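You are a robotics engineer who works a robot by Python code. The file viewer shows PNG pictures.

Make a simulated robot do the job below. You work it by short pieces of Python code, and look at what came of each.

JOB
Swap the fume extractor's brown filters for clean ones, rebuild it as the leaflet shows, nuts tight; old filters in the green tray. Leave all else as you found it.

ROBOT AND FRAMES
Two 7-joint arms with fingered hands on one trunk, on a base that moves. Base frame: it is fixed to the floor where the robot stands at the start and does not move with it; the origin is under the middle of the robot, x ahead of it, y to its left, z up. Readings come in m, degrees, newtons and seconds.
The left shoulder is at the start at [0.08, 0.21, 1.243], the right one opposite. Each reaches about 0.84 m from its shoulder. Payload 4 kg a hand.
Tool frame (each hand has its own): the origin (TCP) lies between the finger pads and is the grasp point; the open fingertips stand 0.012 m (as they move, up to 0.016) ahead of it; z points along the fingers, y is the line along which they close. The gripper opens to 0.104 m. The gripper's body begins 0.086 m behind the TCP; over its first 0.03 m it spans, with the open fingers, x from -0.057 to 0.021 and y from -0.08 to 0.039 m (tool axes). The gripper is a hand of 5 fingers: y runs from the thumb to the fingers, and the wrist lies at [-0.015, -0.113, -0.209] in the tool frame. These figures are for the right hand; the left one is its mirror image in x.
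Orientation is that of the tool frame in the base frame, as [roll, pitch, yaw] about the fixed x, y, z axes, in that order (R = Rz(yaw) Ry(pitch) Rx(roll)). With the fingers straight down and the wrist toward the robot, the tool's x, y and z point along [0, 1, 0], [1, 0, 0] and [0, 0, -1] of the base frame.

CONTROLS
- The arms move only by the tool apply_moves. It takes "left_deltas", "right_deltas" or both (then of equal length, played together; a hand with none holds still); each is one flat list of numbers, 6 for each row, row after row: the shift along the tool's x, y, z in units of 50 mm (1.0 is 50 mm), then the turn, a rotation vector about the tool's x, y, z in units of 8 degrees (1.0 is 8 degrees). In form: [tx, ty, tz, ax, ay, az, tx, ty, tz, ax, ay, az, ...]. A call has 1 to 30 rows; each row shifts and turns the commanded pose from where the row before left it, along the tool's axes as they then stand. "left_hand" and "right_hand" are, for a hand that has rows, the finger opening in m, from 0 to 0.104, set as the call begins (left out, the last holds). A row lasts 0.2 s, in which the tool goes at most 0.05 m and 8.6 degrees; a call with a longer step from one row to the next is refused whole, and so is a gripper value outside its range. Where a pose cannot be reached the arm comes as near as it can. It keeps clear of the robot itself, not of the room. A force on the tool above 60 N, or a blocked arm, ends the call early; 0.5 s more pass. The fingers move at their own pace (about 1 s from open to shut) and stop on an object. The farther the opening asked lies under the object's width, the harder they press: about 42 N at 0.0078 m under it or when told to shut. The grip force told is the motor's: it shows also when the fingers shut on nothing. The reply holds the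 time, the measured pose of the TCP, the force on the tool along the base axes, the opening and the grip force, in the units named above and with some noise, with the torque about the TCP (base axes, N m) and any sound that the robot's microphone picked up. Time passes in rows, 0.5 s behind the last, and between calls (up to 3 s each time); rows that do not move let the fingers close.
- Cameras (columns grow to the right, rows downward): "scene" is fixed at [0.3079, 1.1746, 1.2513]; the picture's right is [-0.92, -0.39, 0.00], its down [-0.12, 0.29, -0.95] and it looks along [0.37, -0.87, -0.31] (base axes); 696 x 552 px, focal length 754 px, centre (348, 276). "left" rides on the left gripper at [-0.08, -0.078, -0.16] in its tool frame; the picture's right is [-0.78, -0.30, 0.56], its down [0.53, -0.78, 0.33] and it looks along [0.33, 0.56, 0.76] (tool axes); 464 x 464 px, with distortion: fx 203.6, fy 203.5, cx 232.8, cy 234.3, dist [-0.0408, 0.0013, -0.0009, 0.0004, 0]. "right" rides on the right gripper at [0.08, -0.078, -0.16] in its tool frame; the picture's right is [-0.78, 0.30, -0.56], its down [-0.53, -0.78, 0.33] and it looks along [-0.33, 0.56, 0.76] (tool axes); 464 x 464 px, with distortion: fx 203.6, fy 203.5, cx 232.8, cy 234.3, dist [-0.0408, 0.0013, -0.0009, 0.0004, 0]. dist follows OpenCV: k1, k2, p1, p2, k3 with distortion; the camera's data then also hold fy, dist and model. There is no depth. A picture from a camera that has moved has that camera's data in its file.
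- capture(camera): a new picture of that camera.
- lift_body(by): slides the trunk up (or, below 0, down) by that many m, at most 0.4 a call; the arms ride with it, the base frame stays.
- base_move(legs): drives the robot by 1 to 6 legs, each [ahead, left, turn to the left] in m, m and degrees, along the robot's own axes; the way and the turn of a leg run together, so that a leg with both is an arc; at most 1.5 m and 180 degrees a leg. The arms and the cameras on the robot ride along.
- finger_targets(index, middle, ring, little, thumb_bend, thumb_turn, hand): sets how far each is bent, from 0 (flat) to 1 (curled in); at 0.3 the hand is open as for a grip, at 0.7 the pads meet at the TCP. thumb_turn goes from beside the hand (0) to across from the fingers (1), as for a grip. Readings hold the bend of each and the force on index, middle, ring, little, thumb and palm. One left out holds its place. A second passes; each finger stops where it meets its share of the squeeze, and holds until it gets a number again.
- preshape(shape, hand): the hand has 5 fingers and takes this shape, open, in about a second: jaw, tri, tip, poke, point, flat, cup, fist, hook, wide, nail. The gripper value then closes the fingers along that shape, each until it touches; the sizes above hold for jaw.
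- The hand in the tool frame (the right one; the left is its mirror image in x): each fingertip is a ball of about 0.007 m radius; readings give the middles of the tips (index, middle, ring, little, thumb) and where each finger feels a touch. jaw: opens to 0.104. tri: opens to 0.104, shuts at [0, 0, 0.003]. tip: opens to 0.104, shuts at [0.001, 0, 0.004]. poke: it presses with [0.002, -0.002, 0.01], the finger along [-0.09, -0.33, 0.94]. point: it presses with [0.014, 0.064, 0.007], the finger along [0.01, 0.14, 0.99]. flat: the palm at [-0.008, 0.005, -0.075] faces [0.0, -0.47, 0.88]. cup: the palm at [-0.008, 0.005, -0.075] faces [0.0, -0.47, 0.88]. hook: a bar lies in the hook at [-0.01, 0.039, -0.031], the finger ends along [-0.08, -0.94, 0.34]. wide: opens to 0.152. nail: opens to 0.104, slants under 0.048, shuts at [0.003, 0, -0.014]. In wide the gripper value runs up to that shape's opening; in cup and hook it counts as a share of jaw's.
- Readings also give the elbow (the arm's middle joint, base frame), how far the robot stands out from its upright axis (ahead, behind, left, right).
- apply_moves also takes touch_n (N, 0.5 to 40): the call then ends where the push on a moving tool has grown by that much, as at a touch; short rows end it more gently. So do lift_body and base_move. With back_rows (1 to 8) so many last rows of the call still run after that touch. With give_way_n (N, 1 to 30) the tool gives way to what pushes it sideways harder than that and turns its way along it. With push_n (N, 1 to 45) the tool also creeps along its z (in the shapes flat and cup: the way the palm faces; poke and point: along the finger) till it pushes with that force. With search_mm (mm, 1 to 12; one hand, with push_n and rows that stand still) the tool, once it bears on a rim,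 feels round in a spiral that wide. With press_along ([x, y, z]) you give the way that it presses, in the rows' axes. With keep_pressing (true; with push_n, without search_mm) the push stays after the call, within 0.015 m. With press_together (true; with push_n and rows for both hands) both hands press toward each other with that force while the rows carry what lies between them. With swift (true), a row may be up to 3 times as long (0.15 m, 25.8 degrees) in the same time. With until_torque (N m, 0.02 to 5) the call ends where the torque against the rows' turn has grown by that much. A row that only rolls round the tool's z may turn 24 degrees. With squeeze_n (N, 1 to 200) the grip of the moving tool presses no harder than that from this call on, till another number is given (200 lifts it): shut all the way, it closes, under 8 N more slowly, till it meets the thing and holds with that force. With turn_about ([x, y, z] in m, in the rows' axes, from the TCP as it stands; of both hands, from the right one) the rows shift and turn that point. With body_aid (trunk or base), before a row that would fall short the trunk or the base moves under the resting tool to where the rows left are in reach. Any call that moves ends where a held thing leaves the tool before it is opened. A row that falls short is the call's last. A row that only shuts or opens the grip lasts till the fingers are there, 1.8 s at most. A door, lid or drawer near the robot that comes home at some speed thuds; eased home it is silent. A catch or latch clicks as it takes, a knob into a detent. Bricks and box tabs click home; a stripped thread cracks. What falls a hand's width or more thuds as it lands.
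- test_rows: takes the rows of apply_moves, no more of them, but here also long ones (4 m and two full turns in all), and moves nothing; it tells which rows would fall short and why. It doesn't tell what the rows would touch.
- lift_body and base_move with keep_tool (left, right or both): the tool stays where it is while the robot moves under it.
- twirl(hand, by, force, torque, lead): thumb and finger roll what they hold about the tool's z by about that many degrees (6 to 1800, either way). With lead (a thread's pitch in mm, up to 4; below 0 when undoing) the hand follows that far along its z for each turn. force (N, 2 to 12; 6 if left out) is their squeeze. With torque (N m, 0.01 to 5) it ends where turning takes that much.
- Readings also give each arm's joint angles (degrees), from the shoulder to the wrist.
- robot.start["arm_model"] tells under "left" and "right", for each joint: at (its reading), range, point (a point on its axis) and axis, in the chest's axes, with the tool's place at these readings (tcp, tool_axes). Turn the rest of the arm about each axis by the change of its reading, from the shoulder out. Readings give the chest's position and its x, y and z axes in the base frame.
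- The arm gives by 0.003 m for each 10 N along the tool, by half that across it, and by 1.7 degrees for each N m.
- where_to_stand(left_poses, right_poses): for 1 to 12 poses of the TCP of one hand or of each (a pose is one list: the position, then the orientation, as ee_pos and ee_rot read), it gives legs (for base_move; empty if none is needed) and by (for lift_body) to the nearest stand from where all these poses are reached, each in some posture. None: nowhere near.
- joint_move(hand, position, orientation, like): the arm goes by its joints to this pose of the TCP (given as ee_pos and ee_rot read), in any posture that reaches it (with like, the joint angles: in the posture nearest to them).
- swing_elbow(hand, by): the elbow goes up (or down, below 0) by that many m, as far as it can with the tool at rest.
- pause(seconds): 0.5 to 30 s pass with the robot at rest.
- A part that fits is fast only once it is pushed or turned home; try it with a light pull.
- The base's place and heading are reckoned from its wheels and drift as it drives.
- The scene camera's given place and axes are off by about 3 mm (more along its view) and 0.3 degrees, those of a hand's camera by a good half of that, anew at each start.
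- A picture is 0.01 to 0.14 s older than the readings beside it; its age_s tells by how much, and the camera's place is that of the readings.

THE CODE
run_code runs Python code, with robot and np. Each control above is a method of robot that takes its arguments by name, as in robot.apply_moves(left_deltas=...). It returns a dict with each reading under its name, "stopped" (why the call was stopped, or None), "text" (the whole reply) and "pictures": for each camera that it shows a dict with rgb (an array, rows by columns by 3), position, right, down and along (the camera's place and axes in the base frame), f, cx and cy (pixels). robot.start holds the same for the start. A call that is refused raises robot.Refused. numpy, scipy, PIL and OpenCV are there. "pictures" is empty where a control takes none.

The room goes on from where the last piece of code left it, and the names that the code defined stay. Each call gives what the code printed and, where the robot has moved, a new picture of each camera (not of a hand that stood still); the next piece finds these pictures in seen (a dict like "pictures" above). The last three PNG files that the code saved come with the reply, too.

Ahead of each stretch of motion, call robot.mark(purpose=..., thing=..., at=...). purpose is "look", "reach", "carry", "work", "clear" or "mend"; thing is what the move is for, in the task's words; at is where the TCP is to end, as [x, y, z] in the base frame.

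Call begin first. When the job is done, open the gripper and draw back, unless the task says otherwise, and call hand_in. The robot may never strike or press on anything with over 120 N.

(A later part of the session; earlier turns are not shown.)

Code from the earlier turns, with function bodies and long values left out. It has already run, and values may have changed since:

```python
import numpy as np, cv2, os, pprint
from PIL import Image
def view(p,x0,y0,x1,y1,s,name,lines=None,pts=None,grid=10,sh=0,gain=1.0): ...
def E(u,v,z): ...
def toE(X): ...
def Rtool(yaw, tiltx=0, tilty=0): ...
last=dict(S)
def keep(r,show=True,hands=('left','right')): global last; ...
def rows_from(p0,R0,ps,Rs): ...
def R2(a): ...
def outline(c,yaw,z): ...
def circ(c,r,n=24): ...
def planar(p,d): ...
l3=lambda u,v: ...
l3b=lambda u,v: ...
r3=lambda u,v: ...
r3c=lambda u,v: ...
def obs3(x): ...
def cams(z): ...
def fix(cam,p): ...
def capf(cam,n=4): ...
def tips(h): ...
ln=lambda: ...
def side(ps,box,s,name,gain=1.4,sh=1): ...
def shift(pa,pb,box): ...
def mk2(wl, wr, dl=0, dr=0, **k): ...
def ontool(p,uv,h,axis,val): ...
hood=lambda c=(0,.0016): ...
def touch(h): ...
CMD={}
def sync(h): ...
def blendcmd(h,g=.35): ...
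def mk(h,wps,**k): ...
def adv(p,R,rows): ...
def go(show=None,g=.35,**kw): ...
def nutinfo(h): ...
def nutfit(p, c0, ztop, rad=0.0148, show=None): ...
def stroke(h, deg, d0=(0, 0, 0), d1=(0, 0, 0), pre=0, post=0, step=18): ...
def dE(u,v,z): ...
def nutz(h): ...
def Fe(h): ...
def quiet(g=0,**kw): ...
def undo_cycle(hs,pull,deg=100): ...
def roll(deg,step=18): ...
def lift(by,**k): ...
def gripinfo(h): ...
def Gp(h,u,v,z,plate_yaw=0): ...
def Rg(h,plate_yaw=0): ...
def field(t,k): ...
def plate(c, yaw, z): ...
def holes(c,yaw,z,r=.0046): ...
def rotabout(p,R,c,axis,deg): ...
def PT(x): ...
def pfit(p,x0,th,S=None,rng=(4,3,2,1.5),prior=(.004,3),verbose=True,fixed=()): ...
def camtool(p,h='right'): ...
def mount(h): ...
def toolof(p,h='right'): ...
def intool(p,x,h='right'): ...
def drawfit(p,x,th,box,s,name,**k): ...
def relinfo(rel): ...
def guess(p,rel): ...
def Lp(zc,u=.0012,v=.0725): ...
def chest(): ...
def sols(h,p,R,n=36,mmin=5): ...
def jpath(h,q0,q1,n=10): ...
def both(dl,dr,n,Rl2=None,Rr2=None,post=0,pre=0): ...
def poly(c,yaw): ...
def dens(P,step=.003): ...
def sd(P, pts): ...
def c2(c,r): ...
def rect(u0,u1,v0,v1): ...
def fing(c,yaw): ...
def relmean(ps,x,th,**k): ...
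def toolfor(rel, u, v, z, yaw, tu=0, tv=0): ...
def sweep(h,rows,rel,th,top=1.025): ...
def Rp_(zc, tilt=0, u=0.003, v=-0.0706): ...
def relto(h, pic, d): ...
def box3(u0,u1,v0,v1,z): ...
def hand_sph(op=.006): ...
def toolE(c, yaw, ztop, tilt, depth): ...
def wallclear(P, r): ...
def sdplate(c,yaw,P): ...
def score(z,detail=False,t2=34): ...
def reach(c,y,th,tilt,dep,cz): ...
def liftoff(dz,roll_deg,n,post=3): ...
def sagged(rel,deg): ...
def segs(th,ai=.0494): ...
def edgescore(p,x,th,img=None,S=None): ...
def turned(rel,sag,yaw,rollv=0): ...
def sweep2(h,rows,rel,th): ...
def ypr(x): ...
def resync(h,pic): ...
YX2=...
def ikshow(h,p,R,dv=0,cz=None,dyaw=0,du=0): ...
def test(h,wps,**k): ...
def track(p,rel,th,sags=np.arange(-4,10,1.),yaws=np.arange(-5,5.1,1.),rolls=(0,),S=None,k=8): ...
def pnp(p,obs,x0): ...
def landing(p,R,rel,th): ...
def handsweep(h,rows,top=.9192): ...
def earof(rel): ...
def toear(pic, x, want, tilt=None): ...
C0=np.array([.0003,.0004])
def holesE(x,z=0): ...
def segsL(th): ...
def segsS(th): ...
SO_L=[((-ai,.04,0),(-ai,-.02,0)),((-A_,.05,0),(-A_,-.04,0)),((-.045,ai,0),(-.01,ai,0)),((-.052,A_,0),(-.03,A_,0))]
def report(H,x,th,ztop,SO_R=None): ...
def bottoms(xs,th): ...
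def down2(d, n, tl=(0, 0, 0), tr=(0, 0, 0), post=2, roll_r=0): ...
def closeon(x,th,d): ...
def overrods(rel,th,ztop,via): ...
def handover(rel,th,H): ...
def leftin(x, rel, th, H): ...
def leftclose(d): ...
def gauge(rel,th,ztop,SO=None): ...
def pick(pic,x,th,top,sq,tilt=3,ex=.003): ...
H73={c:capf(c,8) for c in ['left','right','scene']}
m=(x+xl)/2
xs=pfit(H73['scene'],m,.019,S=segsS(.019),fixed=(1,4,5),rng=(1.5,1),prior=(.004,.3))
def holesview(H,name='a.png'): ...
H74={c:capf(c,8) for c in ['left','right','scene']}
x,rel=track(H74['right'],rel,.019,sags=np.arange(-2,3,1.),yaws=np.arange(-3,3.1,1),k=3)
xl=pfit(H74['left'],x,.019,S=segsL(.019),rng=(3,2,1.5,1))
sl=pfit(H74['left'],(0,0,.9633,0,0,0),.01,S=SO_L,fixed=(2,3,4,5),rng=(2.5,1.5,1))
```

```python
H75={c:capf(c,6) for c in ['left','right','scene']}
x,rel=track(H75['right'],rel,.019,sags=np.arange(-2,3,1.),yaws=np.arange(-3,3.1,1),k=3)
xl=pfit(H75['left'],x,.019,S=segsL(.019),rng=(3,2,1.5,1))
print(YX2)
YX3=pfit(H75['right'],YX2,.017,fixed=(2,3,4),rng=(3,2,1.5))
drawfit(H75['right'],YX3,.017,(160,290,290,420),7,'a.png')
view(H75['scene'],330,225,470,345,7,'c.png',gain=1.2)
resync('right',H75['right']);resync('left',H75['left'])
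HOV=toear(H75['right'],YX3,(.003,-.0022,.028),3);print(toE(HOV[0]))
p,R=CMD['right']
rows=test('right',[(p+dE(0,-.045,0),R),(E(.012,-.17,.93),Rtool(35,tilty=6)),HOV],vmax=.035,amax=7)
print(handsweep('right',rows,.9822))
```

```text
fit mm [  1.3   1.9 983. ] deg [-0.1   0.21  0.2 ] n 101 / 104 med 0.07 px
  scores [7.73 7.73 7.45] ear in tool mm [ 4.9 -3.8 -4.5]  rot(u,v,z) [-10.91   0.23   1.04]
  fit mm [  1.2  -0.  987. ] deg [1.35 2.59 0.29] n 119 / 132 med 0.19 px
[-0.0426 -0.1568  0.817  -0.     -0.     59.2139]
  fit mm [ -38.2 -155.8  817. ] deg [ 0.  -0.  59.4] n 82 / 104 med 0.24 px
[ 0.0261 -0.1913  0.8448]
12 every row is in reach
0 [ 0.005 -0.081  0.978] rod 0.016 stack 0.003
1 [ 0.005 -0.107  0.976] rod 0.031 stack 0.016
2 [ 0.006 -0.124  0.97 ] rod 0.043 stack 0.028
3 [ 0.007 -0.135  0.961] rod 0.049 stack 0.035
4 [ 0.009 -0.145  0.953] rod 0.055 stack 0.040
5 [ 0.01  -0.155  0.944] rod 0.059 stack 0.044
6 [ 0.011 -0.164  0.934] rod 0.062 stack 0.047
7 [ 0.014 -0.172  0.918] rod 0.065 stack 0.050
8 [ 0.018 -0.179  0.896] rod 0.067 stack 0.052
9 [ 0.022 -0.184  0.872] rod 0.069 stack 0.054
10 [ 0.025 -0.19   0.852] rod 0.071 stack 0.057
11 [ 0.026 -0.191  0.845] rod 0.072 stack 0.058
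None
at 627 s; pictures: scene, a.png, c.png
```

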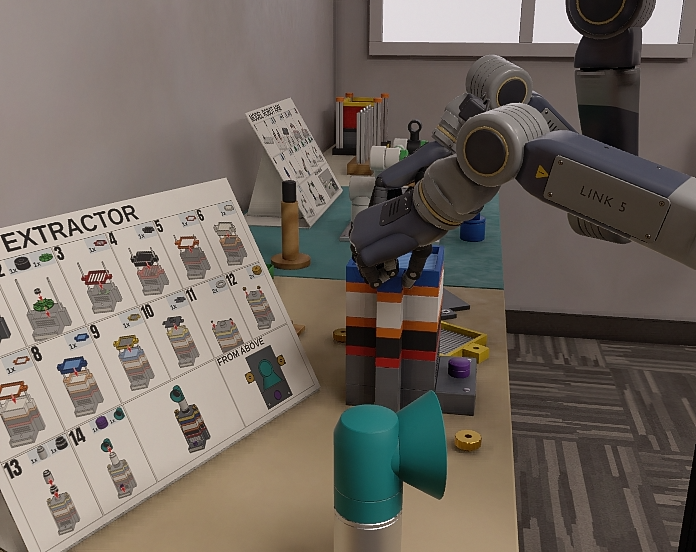

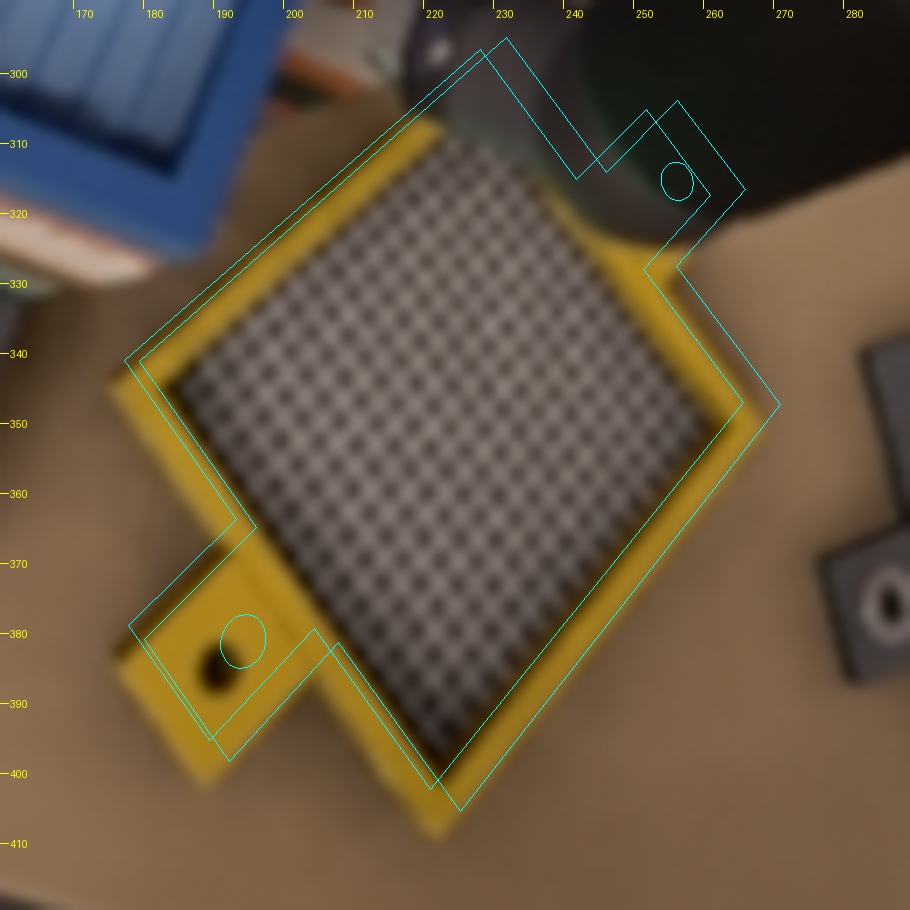

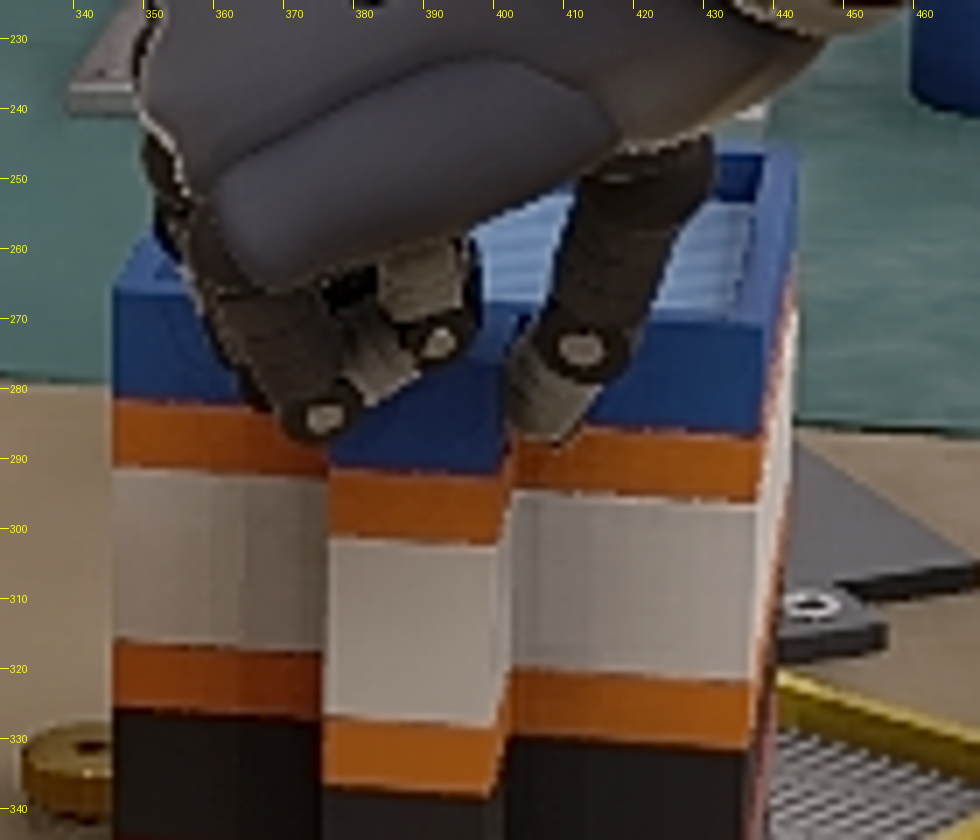

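```python
YX3=pfit(H75['right'],YX2+[-.001,0,0,0,0,0],.017,fixed=(2,3,4),rng=(1.5,1.2))
HOV=toear(H75['right'],YX2,(.003,-.0022,.028),3);print(toE(HOV[0]))
p,R=CMD['right']
rows=mk('right',[(p+dE(0,-.045,0),R),(E(.012,-.17,.93),Rtool(35,tilty=6)),HOV],vmax=.035,amax=7)
robot.mark(purpose='reach',thing='yellow frame',at=[float(a) for a in HOV[0]])
r=go(right_deltas=[0.]*12+rows,left_deltas=[0.]*(12+len(rows)),right_hand=.045,left_hand=.052)
H76=capf('right',6)
YX4=pfit(H76,YX2,.017,rng=(3,2,1.5,1))
drawfit(H76,YX4,.017,(20,130,290,360),4,'a.png')
print(relinfo(intool(H76,YX4)))
```

```text
fit mm [ -44.3 -153.4  817. ] deg [-0.   -0.   58.62] n 36 / 104 med 0.15 px
[ 0.0216 -0.1925  0.8448]
t 630.9 stopped: None
  left E [0.0007 0.0723 0.9775] rot [179.9, 29.9, 102.7] F [-0.8, 0.1, -0.3] T [0.04, 0.0, 0.03] w 0.0516 g 0.1
     q [69.3, 39.0, -96.1, 114.8, 45.7, -59.4, 36.3] elbow [-0.3625  0.3327  1.0591] ff [0.1, 0.0, 0.0, 0.1, 0.0, 0.1]
  right E [ 0.0218 -0.1941  0.844 ] rot [179.7, -2.9, 162.2] F [0.0, -0.7, 0.0] T [0.02, 0.0, -0.01] w 0.0447 g 0.1
     q [44.5, -5.6, -19.8, 102.9, 33.8, -86.4, -67.9] elbow [-0.3073 -0.2506  0.9939] ff [0.0, 0.1, 0.0, 0.0, 0.1, 0.1]
  > left joints allow a turn about the tool's z of: [200.0, -130.0]
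  > right joints allow a turn about the tool's z of: [60.0, -180.0]
  > stops so far: 1, the hardest at 72 N
    left measured-commanded mm [-1.4274 -0.3832  0.3203] deg [-0.04 -0.06  0.  ]
    right measured-commanded mm [ 0.1583 -1.5773 -0.8047] deg [ 0.25 -0.19  0.06]
  fit mm [ -42.3 -155.9  816.3] deg [-0.18  0.33 59.36] n 104 / 104 med 0.11 px
ear in tool mm [ 4.8  0.1 28.5]  rot(u,v,z) [-2.64  0.43 -0.02]
at 631 s; pictures: scene, right, left, a.png
```

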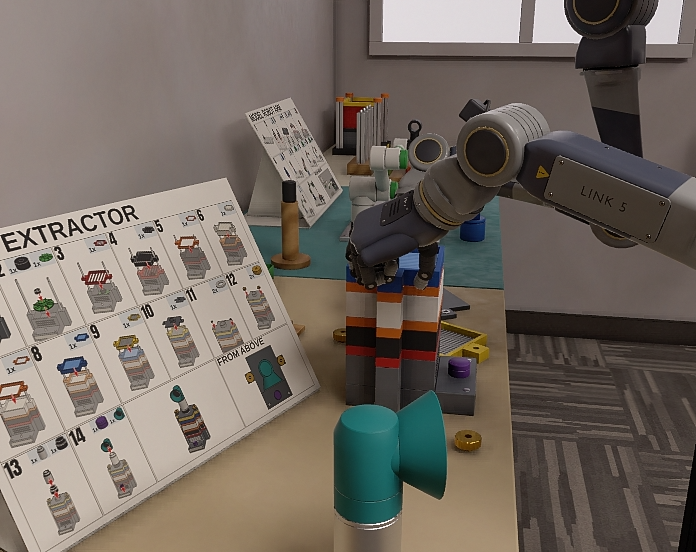

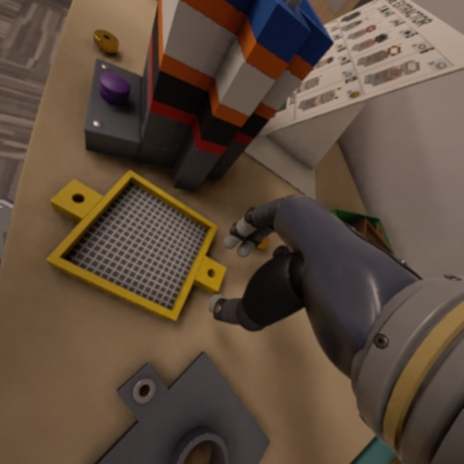

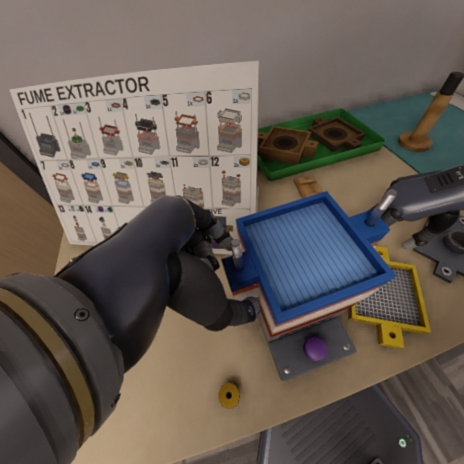

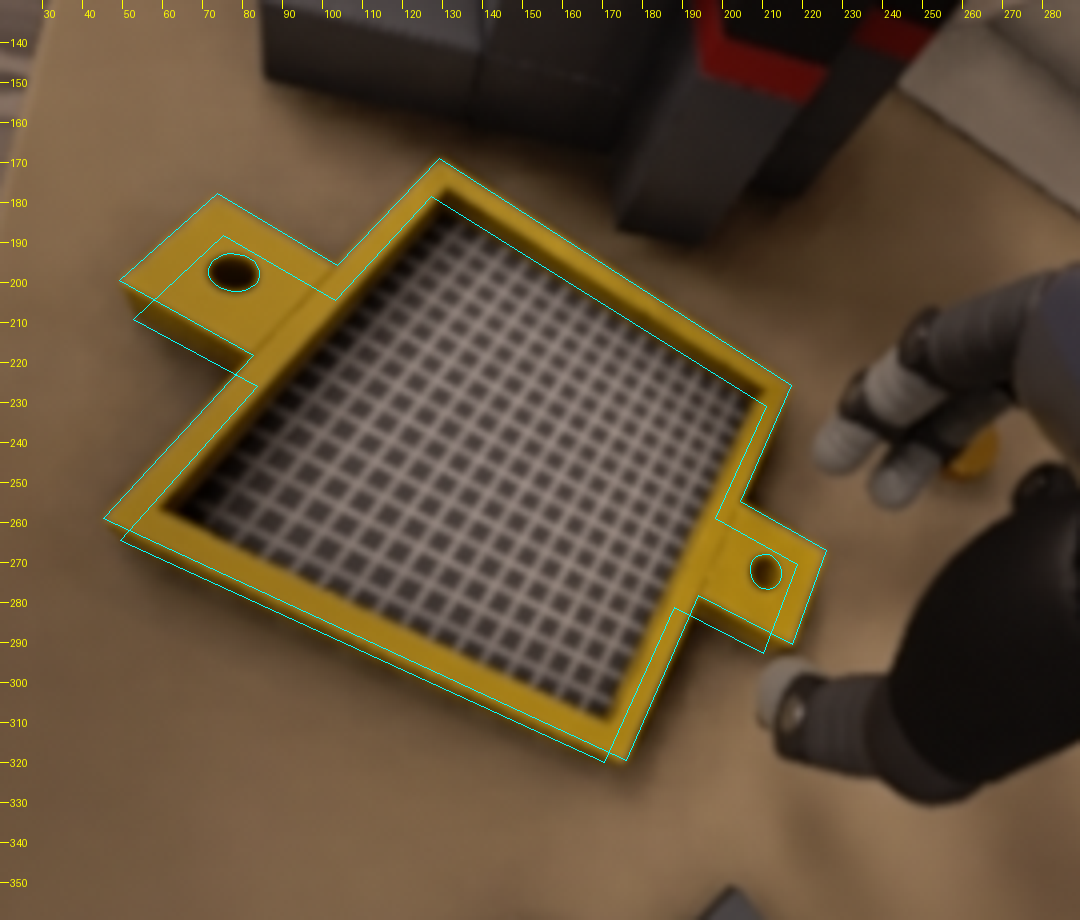

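```python
G=toear(H76,YX4,(.003,-.0022,-.0035),3)
robot.mark(purpose='reach',thing='yellow frame',at=[float(a) for a in G[0]])
P,x,rel,ok=pick(H76,YX4,.017,.004,22)
drawfit(P,x,.017,(20,130,290,360),4,'a.png')
```

```text
t 633.0 stopped: None
  right E [ 0.02   -0.1896  0.8147] rot [179.7, -2.9, 162.2] F [0.2, 0.9, 0.9] T [0.0, 0.0, 0.01] w 0.0447 g 0.0
     q [44.1, -7.1, -19.6, 98.3, 33.6, -81.2, -71.1] elbow [-0.3099 -0.2466  0.994 ] ff [0.0, 0.0, 0.0, 0.2, 0.1, 0.0]
  > right joints allow a turn about the tool's z of: [50.0, -180.0]
  > stops so far: 1, the hardest at 72 N
    right measured-commanded mm [-0.5358  1.0968  2.0166] deg [ 0.25 -0.19 -0.09]
  fit mm [ -40.9 -155.   815.6] deg [-0.32  0.14 59.33] n 104 / 104 med 0.11 px
ear in tool mm [ 2.3 -2.8 -2.1]  rot(u,v,z) [-2.76  0.36  0.04]
t 634.7 stopped: None
  right E [ 0.0204 -0.1895  0.8121] rot [-179.9, -3.3, 161.9] F [-0.2, 0.1, 2.2] T [0.05, 0.01, -0.04] w 0.0191 g 21.7
     q [44.0, -6.7, -19.6, 97.7, 33.6, -81.4, -70.7] elbow [-0.3112 -0.2518  0.9937] ff [11.9, 9.2, 0.0, 0.1, 21.5, 0.1]
  > right joints allow a turn about the tool's z of: [50.0, -180.0]
  > stops so far: 1, the hardest at 72 N
    right measured-commanded mm [-0.5167  1.1006  0.7928] deg [-0.08  0.37 -0.34]
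right_touch: [[0.0088, 0.0116, 0.0036], [-0.0077, 0.0111, 0.0027], -, -, [-0.0004, -0.0166, 0.0028]]
[[0.0088, 0.0148, 0.0041], [-0.0082, 0.0165, 0.0029], [-0.025, -0.0069, -0.0601], [-0.0358, -0.0082, -0.0656], [0.0008, -0.0211, 0.0029]]
Fmean E [0.25 0.37 2.02] w 0.0191 g 21.7 [11.9, 9.2, 0.0, 0.1, 21.5, 0.1]
  fit mm [ -43.  -155.8  816.9] deg [-0.18  0.25 59.27] n 104 / 104 med 0.11 px
ear in tool mm [ 3.6 -4.  -3.6]  rot(u,v,z) [-3.13  0.11  0.06]
at 635 s; pictures: scene, right, a.png
```

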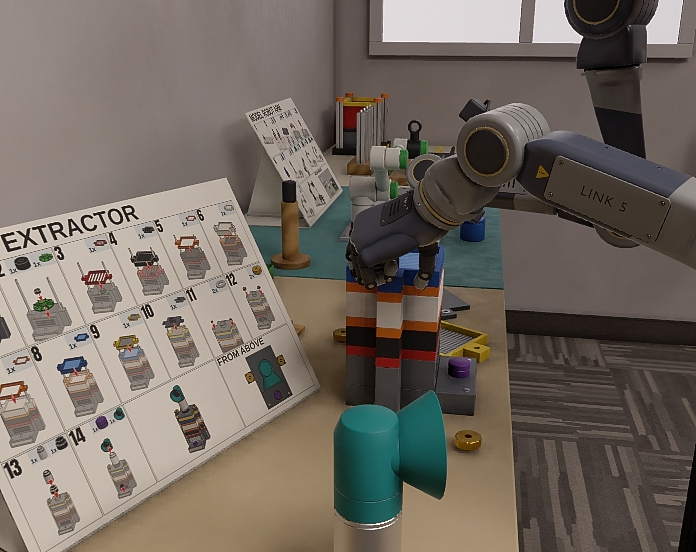

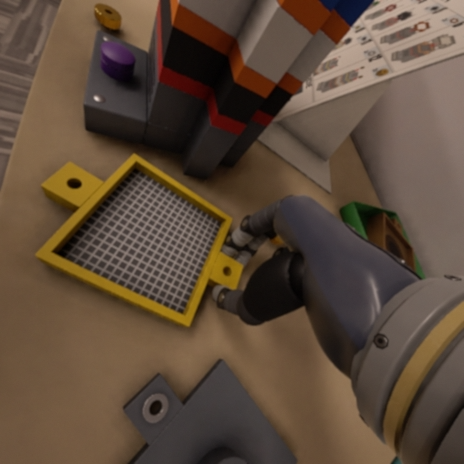

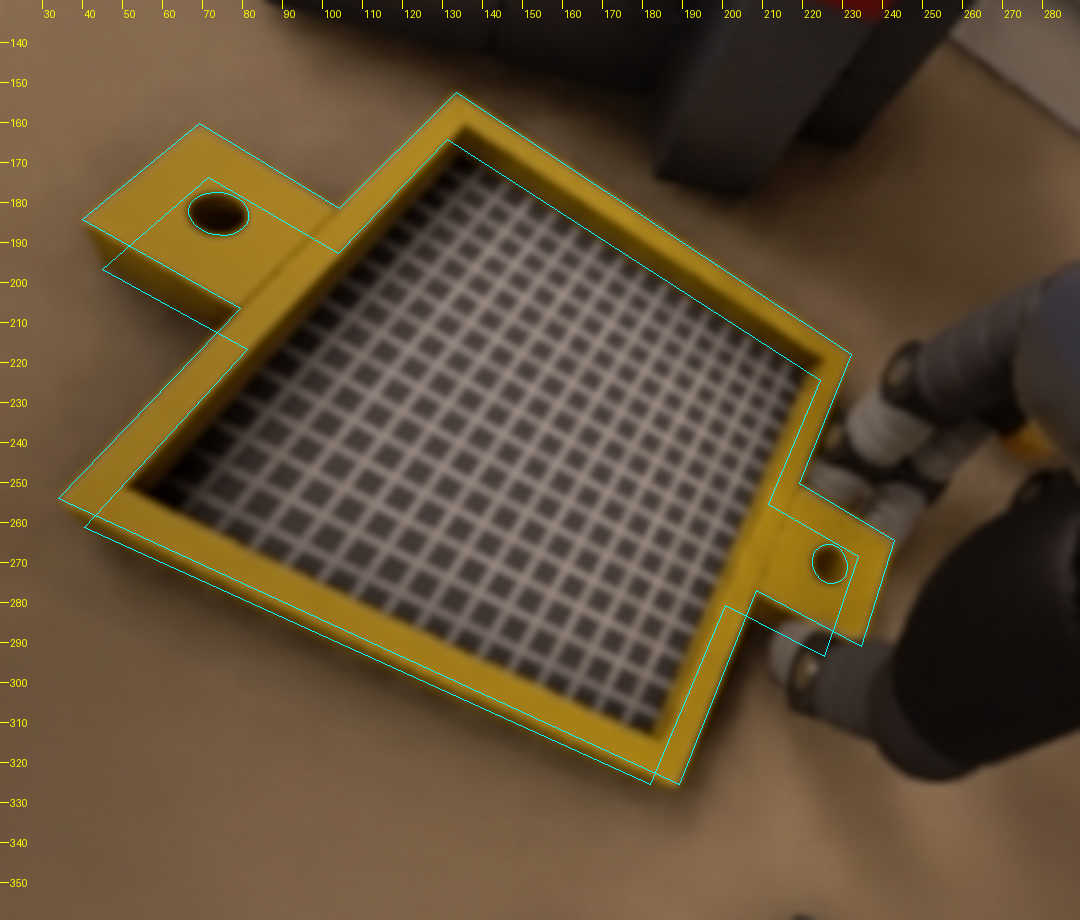

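```python
resync('right',P)
rs=turned(rel,7,0)
w=[toolfor(turned(rel,5,0),-.043,-.160,.845,58,0),toolfor(rs,-.038,-.18,.965,40,0)]
rows=test('right',w,vmax=.03,amax=5.5)
robot.mark(purpose='carry',thing='yellow frame',at=[float(a) for a in toolfor(rs,C0[0],C0[1],.999,0,0)[0]])
r=go(right_deltas=rows)
if not r['stopped']:
    lift(.09)
    H77={c:capf(c,6) for c in ['left','right','scene']}
    x,rel2=track(H77['right'],rel,.017,sags=np.arange(-2,14,1.));print(ypr(x))
    drawfit(H77['right'],x,.017,(20,130,290,360),4,'a.png')
```

```text
7 every row is in reach
t 636.6 stopped: None
  right E [ 0.0098 -0.233   0.9582] rot [179.6, -10.1, 142.8] F [-0.2, -0.5, -0.7] T [-0.03, -0.08, -0.04] w 0.0184 g 22.4
     q [47.9, 0.2, -13.4, 120.9, 38.1, -104.3, -41.3] elbow [-0.2777 -0.2644  0.989 ] ff [11.5, 9.8, 0.1, 0.1, 21.4, 0.0]
  > right joints allow a turn about the tool's z of: [90.0, -190.0]
  > stops so far: 1, the hardest at 72 N
    right measured-commanded mm [-2.2802  0.4288 -2.8712] deg [ 0.21 -0.2  -0.1 ]
t 638.2 stopped: None
  left E [0.0021 0.0742 1.0657] rot [180.0, 29.9, 102.8] F [-1.1, -1.0, 0.2] T [0.0, 0.0, 0.01] w 0.0516 g 0.0
     q [69.4, 38.8, -96.3, 114.4, 45.7, -59.2, 36.0] elbow [-0.3614  0.3303  1.1495] ff [0.1, 0.0, 0.0, 0.0, 0.0, 0.1]
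  right E [ 0.0101 -0.2333  1.0476] rot [179.6, -10.1, 142.9] F [0.9, 1.0, -0.6] T [-0.04, -0.05, 0.05] w 0.0184 g 22.0
     q [54.8, 0.1, -20.5, 120.5, 37.9, -103.8, -41.6] elbow [-0.2779 -0.2588  1.0799] ff [11.5, 9.7, 0.1, 0.0, 21.3, 0.0]
  > stops so far: 1, the hardest at 72 N
    left measured-commanded mm [ 0.5385  1.6718 -1.5918]
    right measured-commanded mm [-1.1593 -0.1031 -2.4663]
chest 1.2899 -> 1.381
  fit mm [ -38.3 -179.1 1047.1] deg [-2.58 -1.19 39.36] n 104 / 104 med 0.08 px
  scores [7.96 7.94 7.96 6.07 5.65 7.96 5.52 4.95] ear in tool mm [ 4.9 -3.8 -1.8]  rot(u,v,z) [-12.85  -0.07  -0.47]
[39.36 -2.78 -0.25]
at 638 s; pictures: scene, right, left, a.png
```

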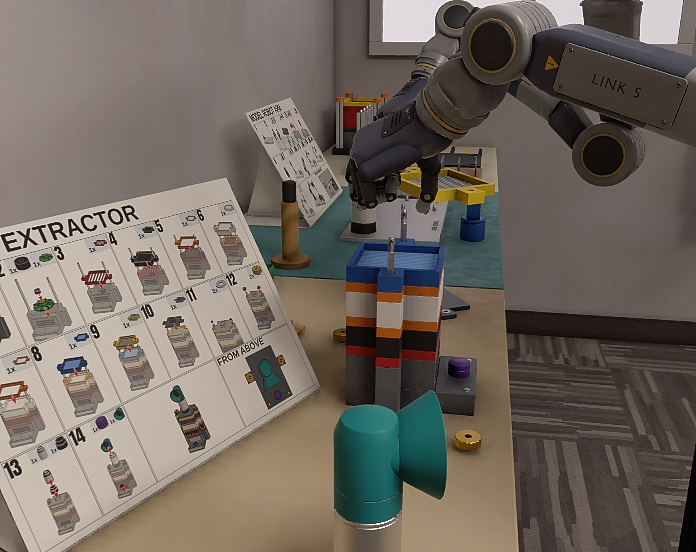

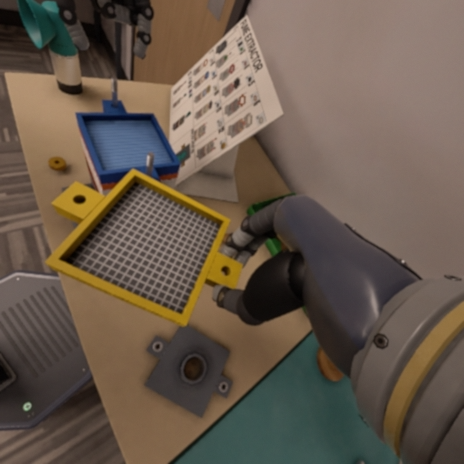

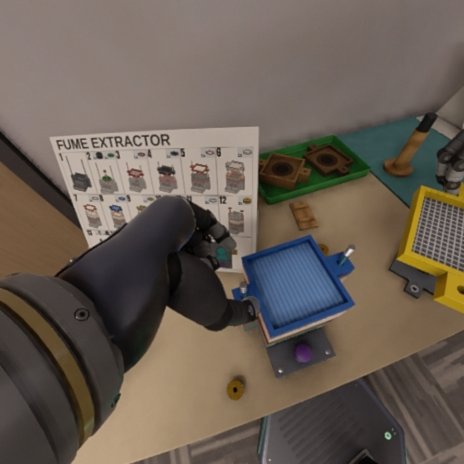

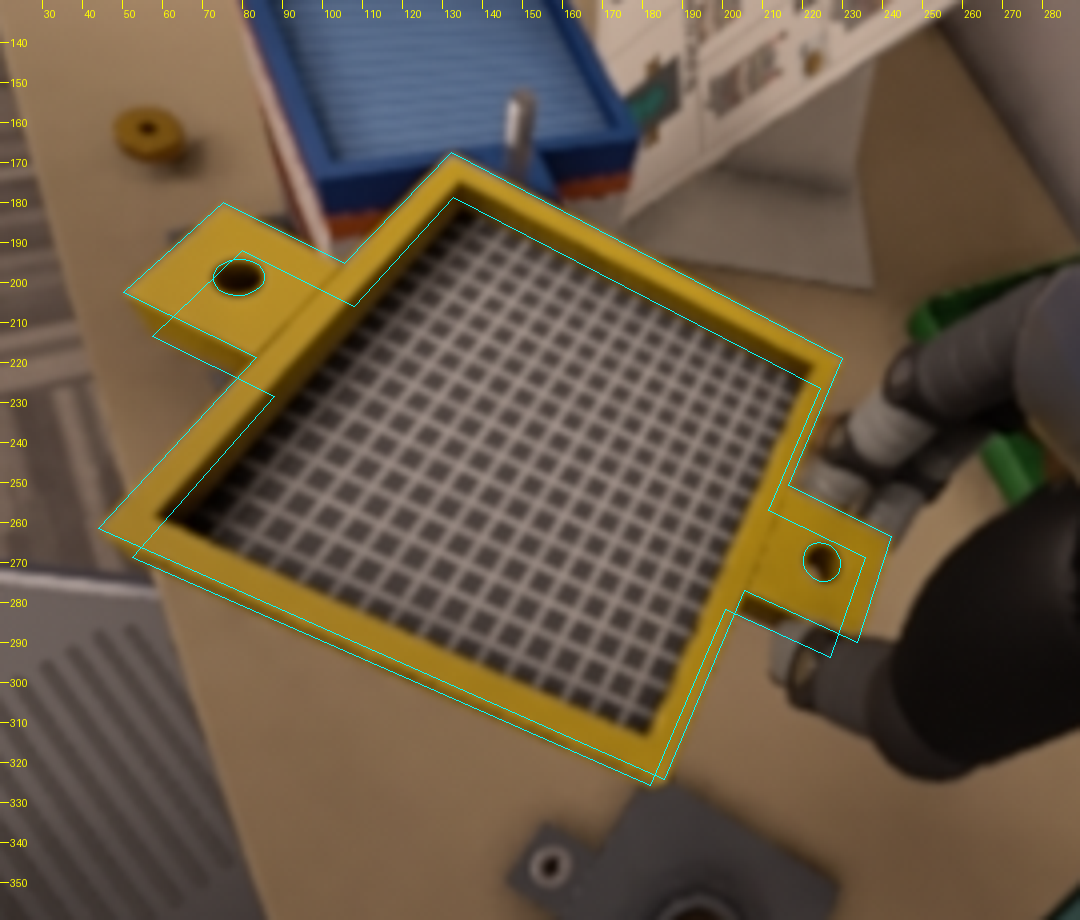

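```python
rel=rel2;resync('right',H77['right']);resync('left',H77['left'])
kw=overrods(rel,.017,1.053,[toolfor(rel,-.031,-.158,1.060,32,1),toolfor(rel,-.015,-.10,1.061,14,1)])
p,R=CMD['right'];worst=1
for row in np.reshape(kw['right_deltas'],(-1,6)):
    p,R=adv(p,R,row);c=p+R@rel[0];Rp=R@rel[1]
    d=[]
    for s in (1,-1):
        q=Rp.T@(E(0.0003,s*.069,1.0245)-c);d.append(np.hypot(max(0,sdplate(np.zeros(2),0,q[None])[0]-.004),max(0,-.017-q[2])))
    print(toE(c).round(3),np.round(d,3));worst=min(worst,*d)
t=robot.test_rows(**kw)['text'];print(t[:200])
if worst>.008 and 'short' not in t:
    r=go(**kw,left_hand=.054)
    H78={c:capf(c,6) for c in ['left','right','scene']}
    x,rel=handover(rel,.017,H78)
    drawfit(H78['right'],x,.017,(20,130,290,360),4,'a.png')
```

```text
[-0.037 -0.175  1.049] [0.166 0.037]
[-0.033 -0.162  1.055] [0.153 0.025]
[-0.029 -0.146  1.059] [0.138 0.019]
[-0.024 -0.13   1.06 ] [0.123 0.02 ]
[-0.019 -0.112  1.061] [0.1  0.02]
[-0.014 -0.09   1.06 ] [0.076 0.019]
[-0.01  -0.063  1.058] [0.048 0.016]
[-0.005 -0.034  1.056] [0.022 0.014]
[-0.001 -0.008  1.054] [0.013 0.011]
[0.    0.    1.053] [0.012 0.011]
every row is in reach
left fingertips at the last pose, as now bent (base frame): [[0.609, 0.413, 1.074], [0.566, 0.436, 1.114], [0.559, 0.454, 1.113], [0.555, 0.467, 1.113], [0.544, 0.398, 1.075]]
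ri
t 640.8 stopped: None
  left E [0.002  0.0916 1.0774] rot [179.9, 29.9, 102.7] F [-0.6, 0.0, -0.6] T [-0.01, -0.03, 0.01] w 0.0525 g 0.0
     q [70.5, 41.2, -93.8, 114.7, 50.2, -60.2, 33.9] elbow [-0.3651  0.3378  1.1582] ff [0.0, 0.0, 0.1, 0.1, 0.0, 0.1]
  right E [ 0.0027 -0.0717  1.0516] rot [179.8, -13.8, 103.4] F [-0.5, -0.5, -1.2] T [-0.08, -0.03, 0.0] w 0.0179 g 21.8
     q [34.7, -12.3, -55.7, 125.9, -18.8, -79.7, 32.1] elbow [-0.335  -0.2586  1.09  ] ff [11.7, 9.1, 0.1, 0.0, 20.8, 0.0]
  > left joints allow a turn about the tool's z of: [200.0, -130.0]
  > right joints allow a turn about the tool's z of: [30.0, -260.0]
  > stops so far: 1, the hardest at 72 N
    left measured-commanded mm [-0.2041  1.0884  1.7231] deg [ 0.12 -0.06 -0.16]
    right measured-commanded mm [-1.3729  1.1878  2.4962] deg [ 0.19 -0.16 -0.03]
  fit mm [  -2.3    1.  1055.5] deg [2.11 0.73 1.89] n 104 / 104 med 0.08 px
  scores [8.25 7.4  8.25 7.38 8.25 7.21 6.65 6.83] ear in tool mm [ 3.7 -3.7 -1.9]  rot(u,v,z) [-11.44   0.98   1.48]
[1.88 2.12 0.7 ] [[-4.6, 69.9, 1058.1], [-0.1, -67.9, 1053.0]]
at 641 s; pictures: scene, right, left, a.png
```

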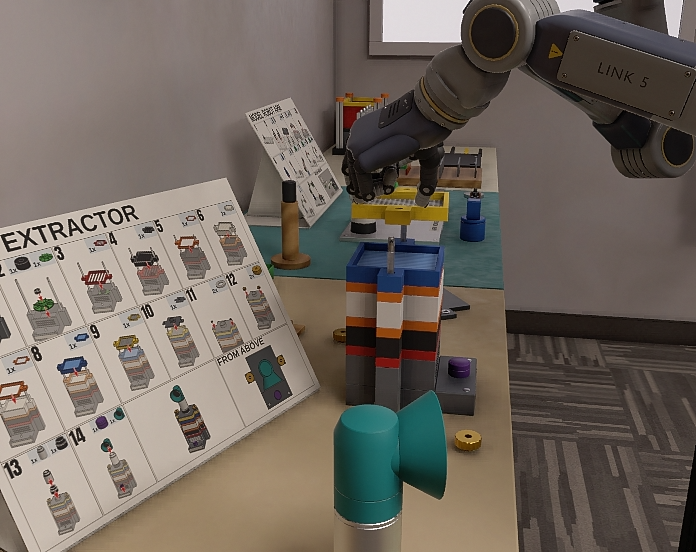

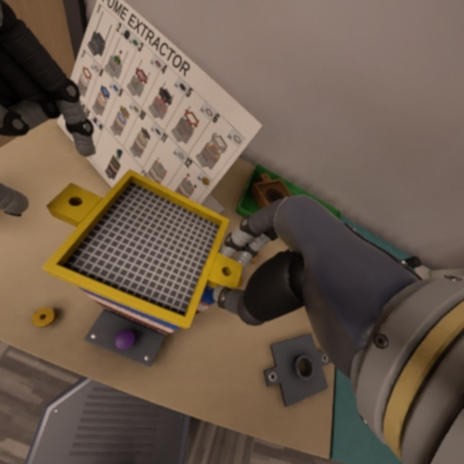

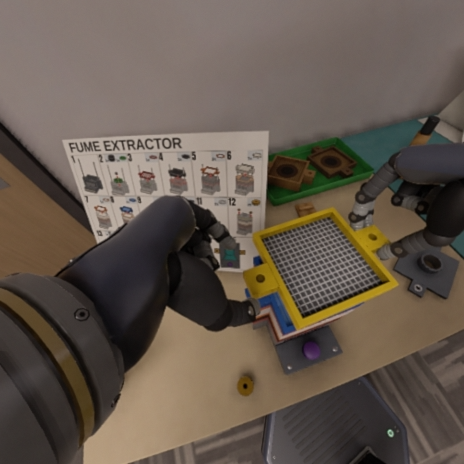

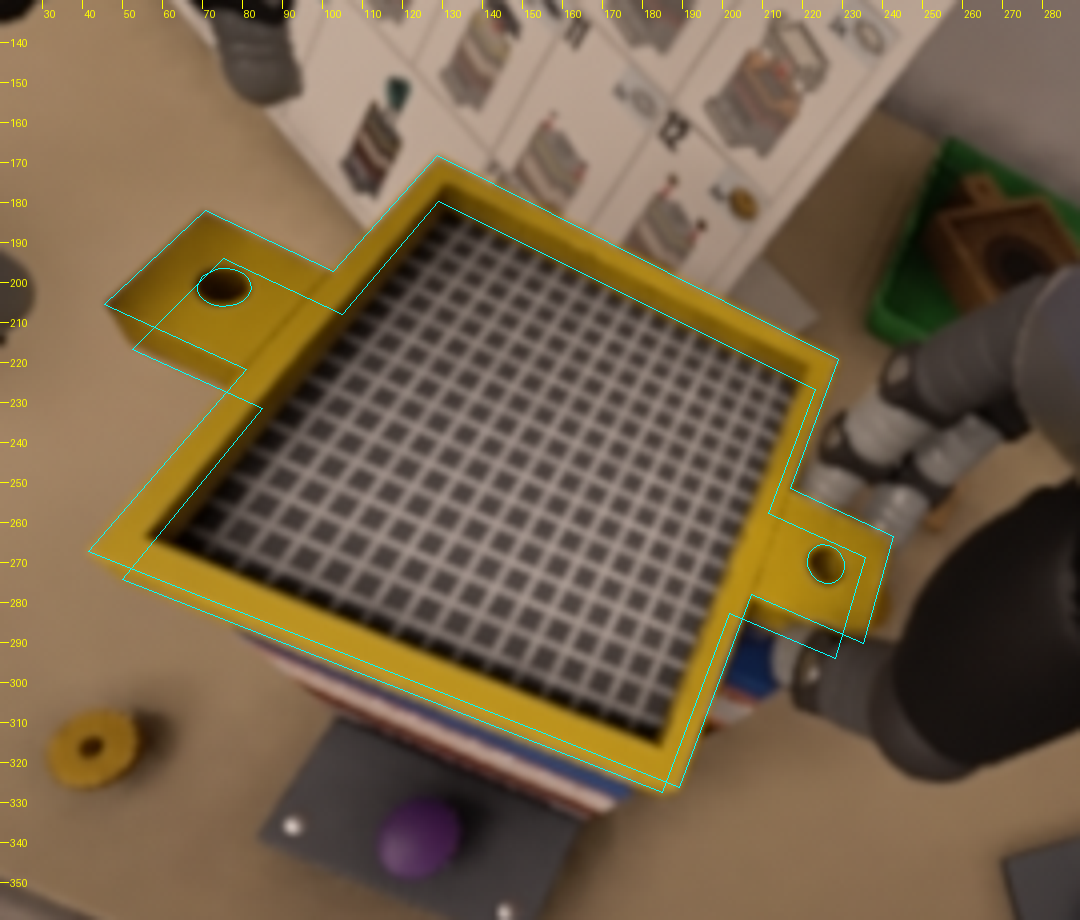

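```python
robot.mark(purpose='reach',thing='yellow frame (left ear)',at=[float(a) for a in Lp(1.0445)])
x,rel,hs,Lc=leftin(x,rel,.017,H78)
```

```text
t 642.3 stopped: None
  left E [0.0032 0.0747 1.0482] rot [179.9, 30.3, 103.2] F [-0.7, 0.1, -0.7] T [0.0, 0.02, -0.01] w 0.0525 g 0.1
     q [72.1, 36.7, -99.3, 112.3, 44.8, -56.5, 33.7] elbow [-0.3731  0.3211  1.1423] ff [0.1, 0.0, 0.0, 0.1, 0.0, 0.0]
  right E [ 0.0044 -0.0716  1.0502] rot [-180.0, -11.5, 101.9] F [-1.5, -0.6, -1.0] T [-0.07, -0.03, 0.03] w 0.0183 g 22.1
     q [34.4, -9.6, -58.6, 125.2, -21.6, -83.0, 35.8] elbow [-0.3236 -0.2617  1.0875] ff [12.7, 8.1, 0.1, 0.0, 20.7, 0.0]
  > left joints allow a turn about the tool's z of: [200.0, -130.0]
  > right joints allow a turn about the tool's z of: [30.0, -270.0]
  > stops so far: 1, the hardest at 72 N
    left measured-commanded mm [ 1.2597 -0.7969  0.239 ] deg [-0.27 -0.15  0.34]
    right measured-commanded mm [ 0.1848  0.2467 -0.5695] deg [-0.03  0.1   0.13]
  fit mm [   0.3    1.5 1052.9] deg [-0.53  0.83  0.38] n 104 / 104 med 0.07 px
  scores [8.47 8.47 8.46 6.3  7.18 7.06 5.74 5.6 ] ear in tool mm [ 4.3 -3.8 -1.9]  rot(u,v,z) [-11.95   0.79   1.28]
[ 0.39 -0.53  0.83] [[-0.1, 70.5, 1052.2], [0.8, -67.5, 1053.5]]
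left contact [   3.1521   72.7031 1044.7359] under the top 7.480247584889632
at 642 s; pictures: scene, left
```

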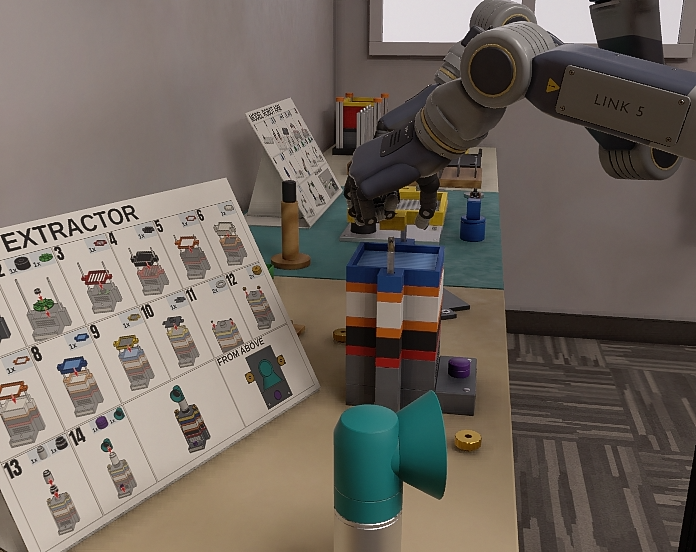

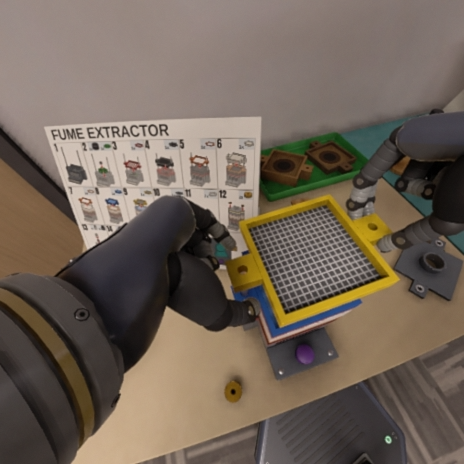

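```python
leftclose((-.0012,0,-.0004))
H79,x,xl,sl,xs,rel=gauge(rel,.017,.9822)
```

```text
t 644.0 stopped: None
  left E [0.0029 0.0736 1.0491] rot [179.9, 30.3, 103.2] F [0.0, 0.6, -0.8] T [0.01, 0.0, 0.01] w 0.0263 g 4.5
     q [72.4, 36.6, -99.7, 112.5, 44.6, -56.5, 33.7] elbow [-0.3744  0.3208  1.1403] ff [0.7, 0.0, 0.0, 0.0, 0.8, 0.0]
  > left joints allow a turn about the tool's z of: [200.0, -130.0]
  > stops so far: 1, the hardest at 72 N
    left measured-commanded mm [ 1.836  -1.63    1.4673] deg [-0.19 -0.11  0.24]
left_touch: [[0.0002, 0.018, 0.0043], -, -, -, [0.0003, -0.0098, 0.0029]]
[[-0.0002, 0.0241, 0.0041], [0.0084, -0.0032, -0.0465], [0.0253, -0.0076, -0.0545], [0.0377, -0.0082, -0.0611], [0.0001, -0.0166, 0.003]]
Fmean E [ 0.16  0.03 -0.26] w 0.0263 g 4.5 [0.7, 0.0, 0.0, 0.0, 0.8, 0.0]
right [-0.1298  0.0605 -1.21  ]
  fit mm [   2.4    1.  1051.4] deg [-1.7   0.51 -1.5 ] n 102 / 104 med 0.07 px
  scores [8.42 8.42 8.42] ear in tool mm [ 3.9 -3.9 -1.8]  rot(u,v,z) [-13.12   0.28  -0.56]
  fit mm [   2.8    5.3 1052.7] deg [-2.33  1.12 -1.98] n 118 / 132 med 0.13 px
  fit mm [ -1.1   1.5 982.2] deg [-0.  0.  0.] n 37 / 68 med 0.02 px
  fit mm [   0.7    3.2 1052.2] deg [-0.68  0.81 -1.74] n 57 / 76 med 0.38 px
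bottom holes: scene [[2.5, 71.9, 1034.4], [-1.6, -66.0, 1036.1]] 
   left [[4.8, 73.5, 1032.9], [0.0, -64.3, 1038.6]] 
   right [[4.1, 69.5, 1032.4], [0.5, -68.4, 1036.5]] 
   v left cam against stack 3.8
at 644 s; pictures: scene, left, c.png, a.png
```

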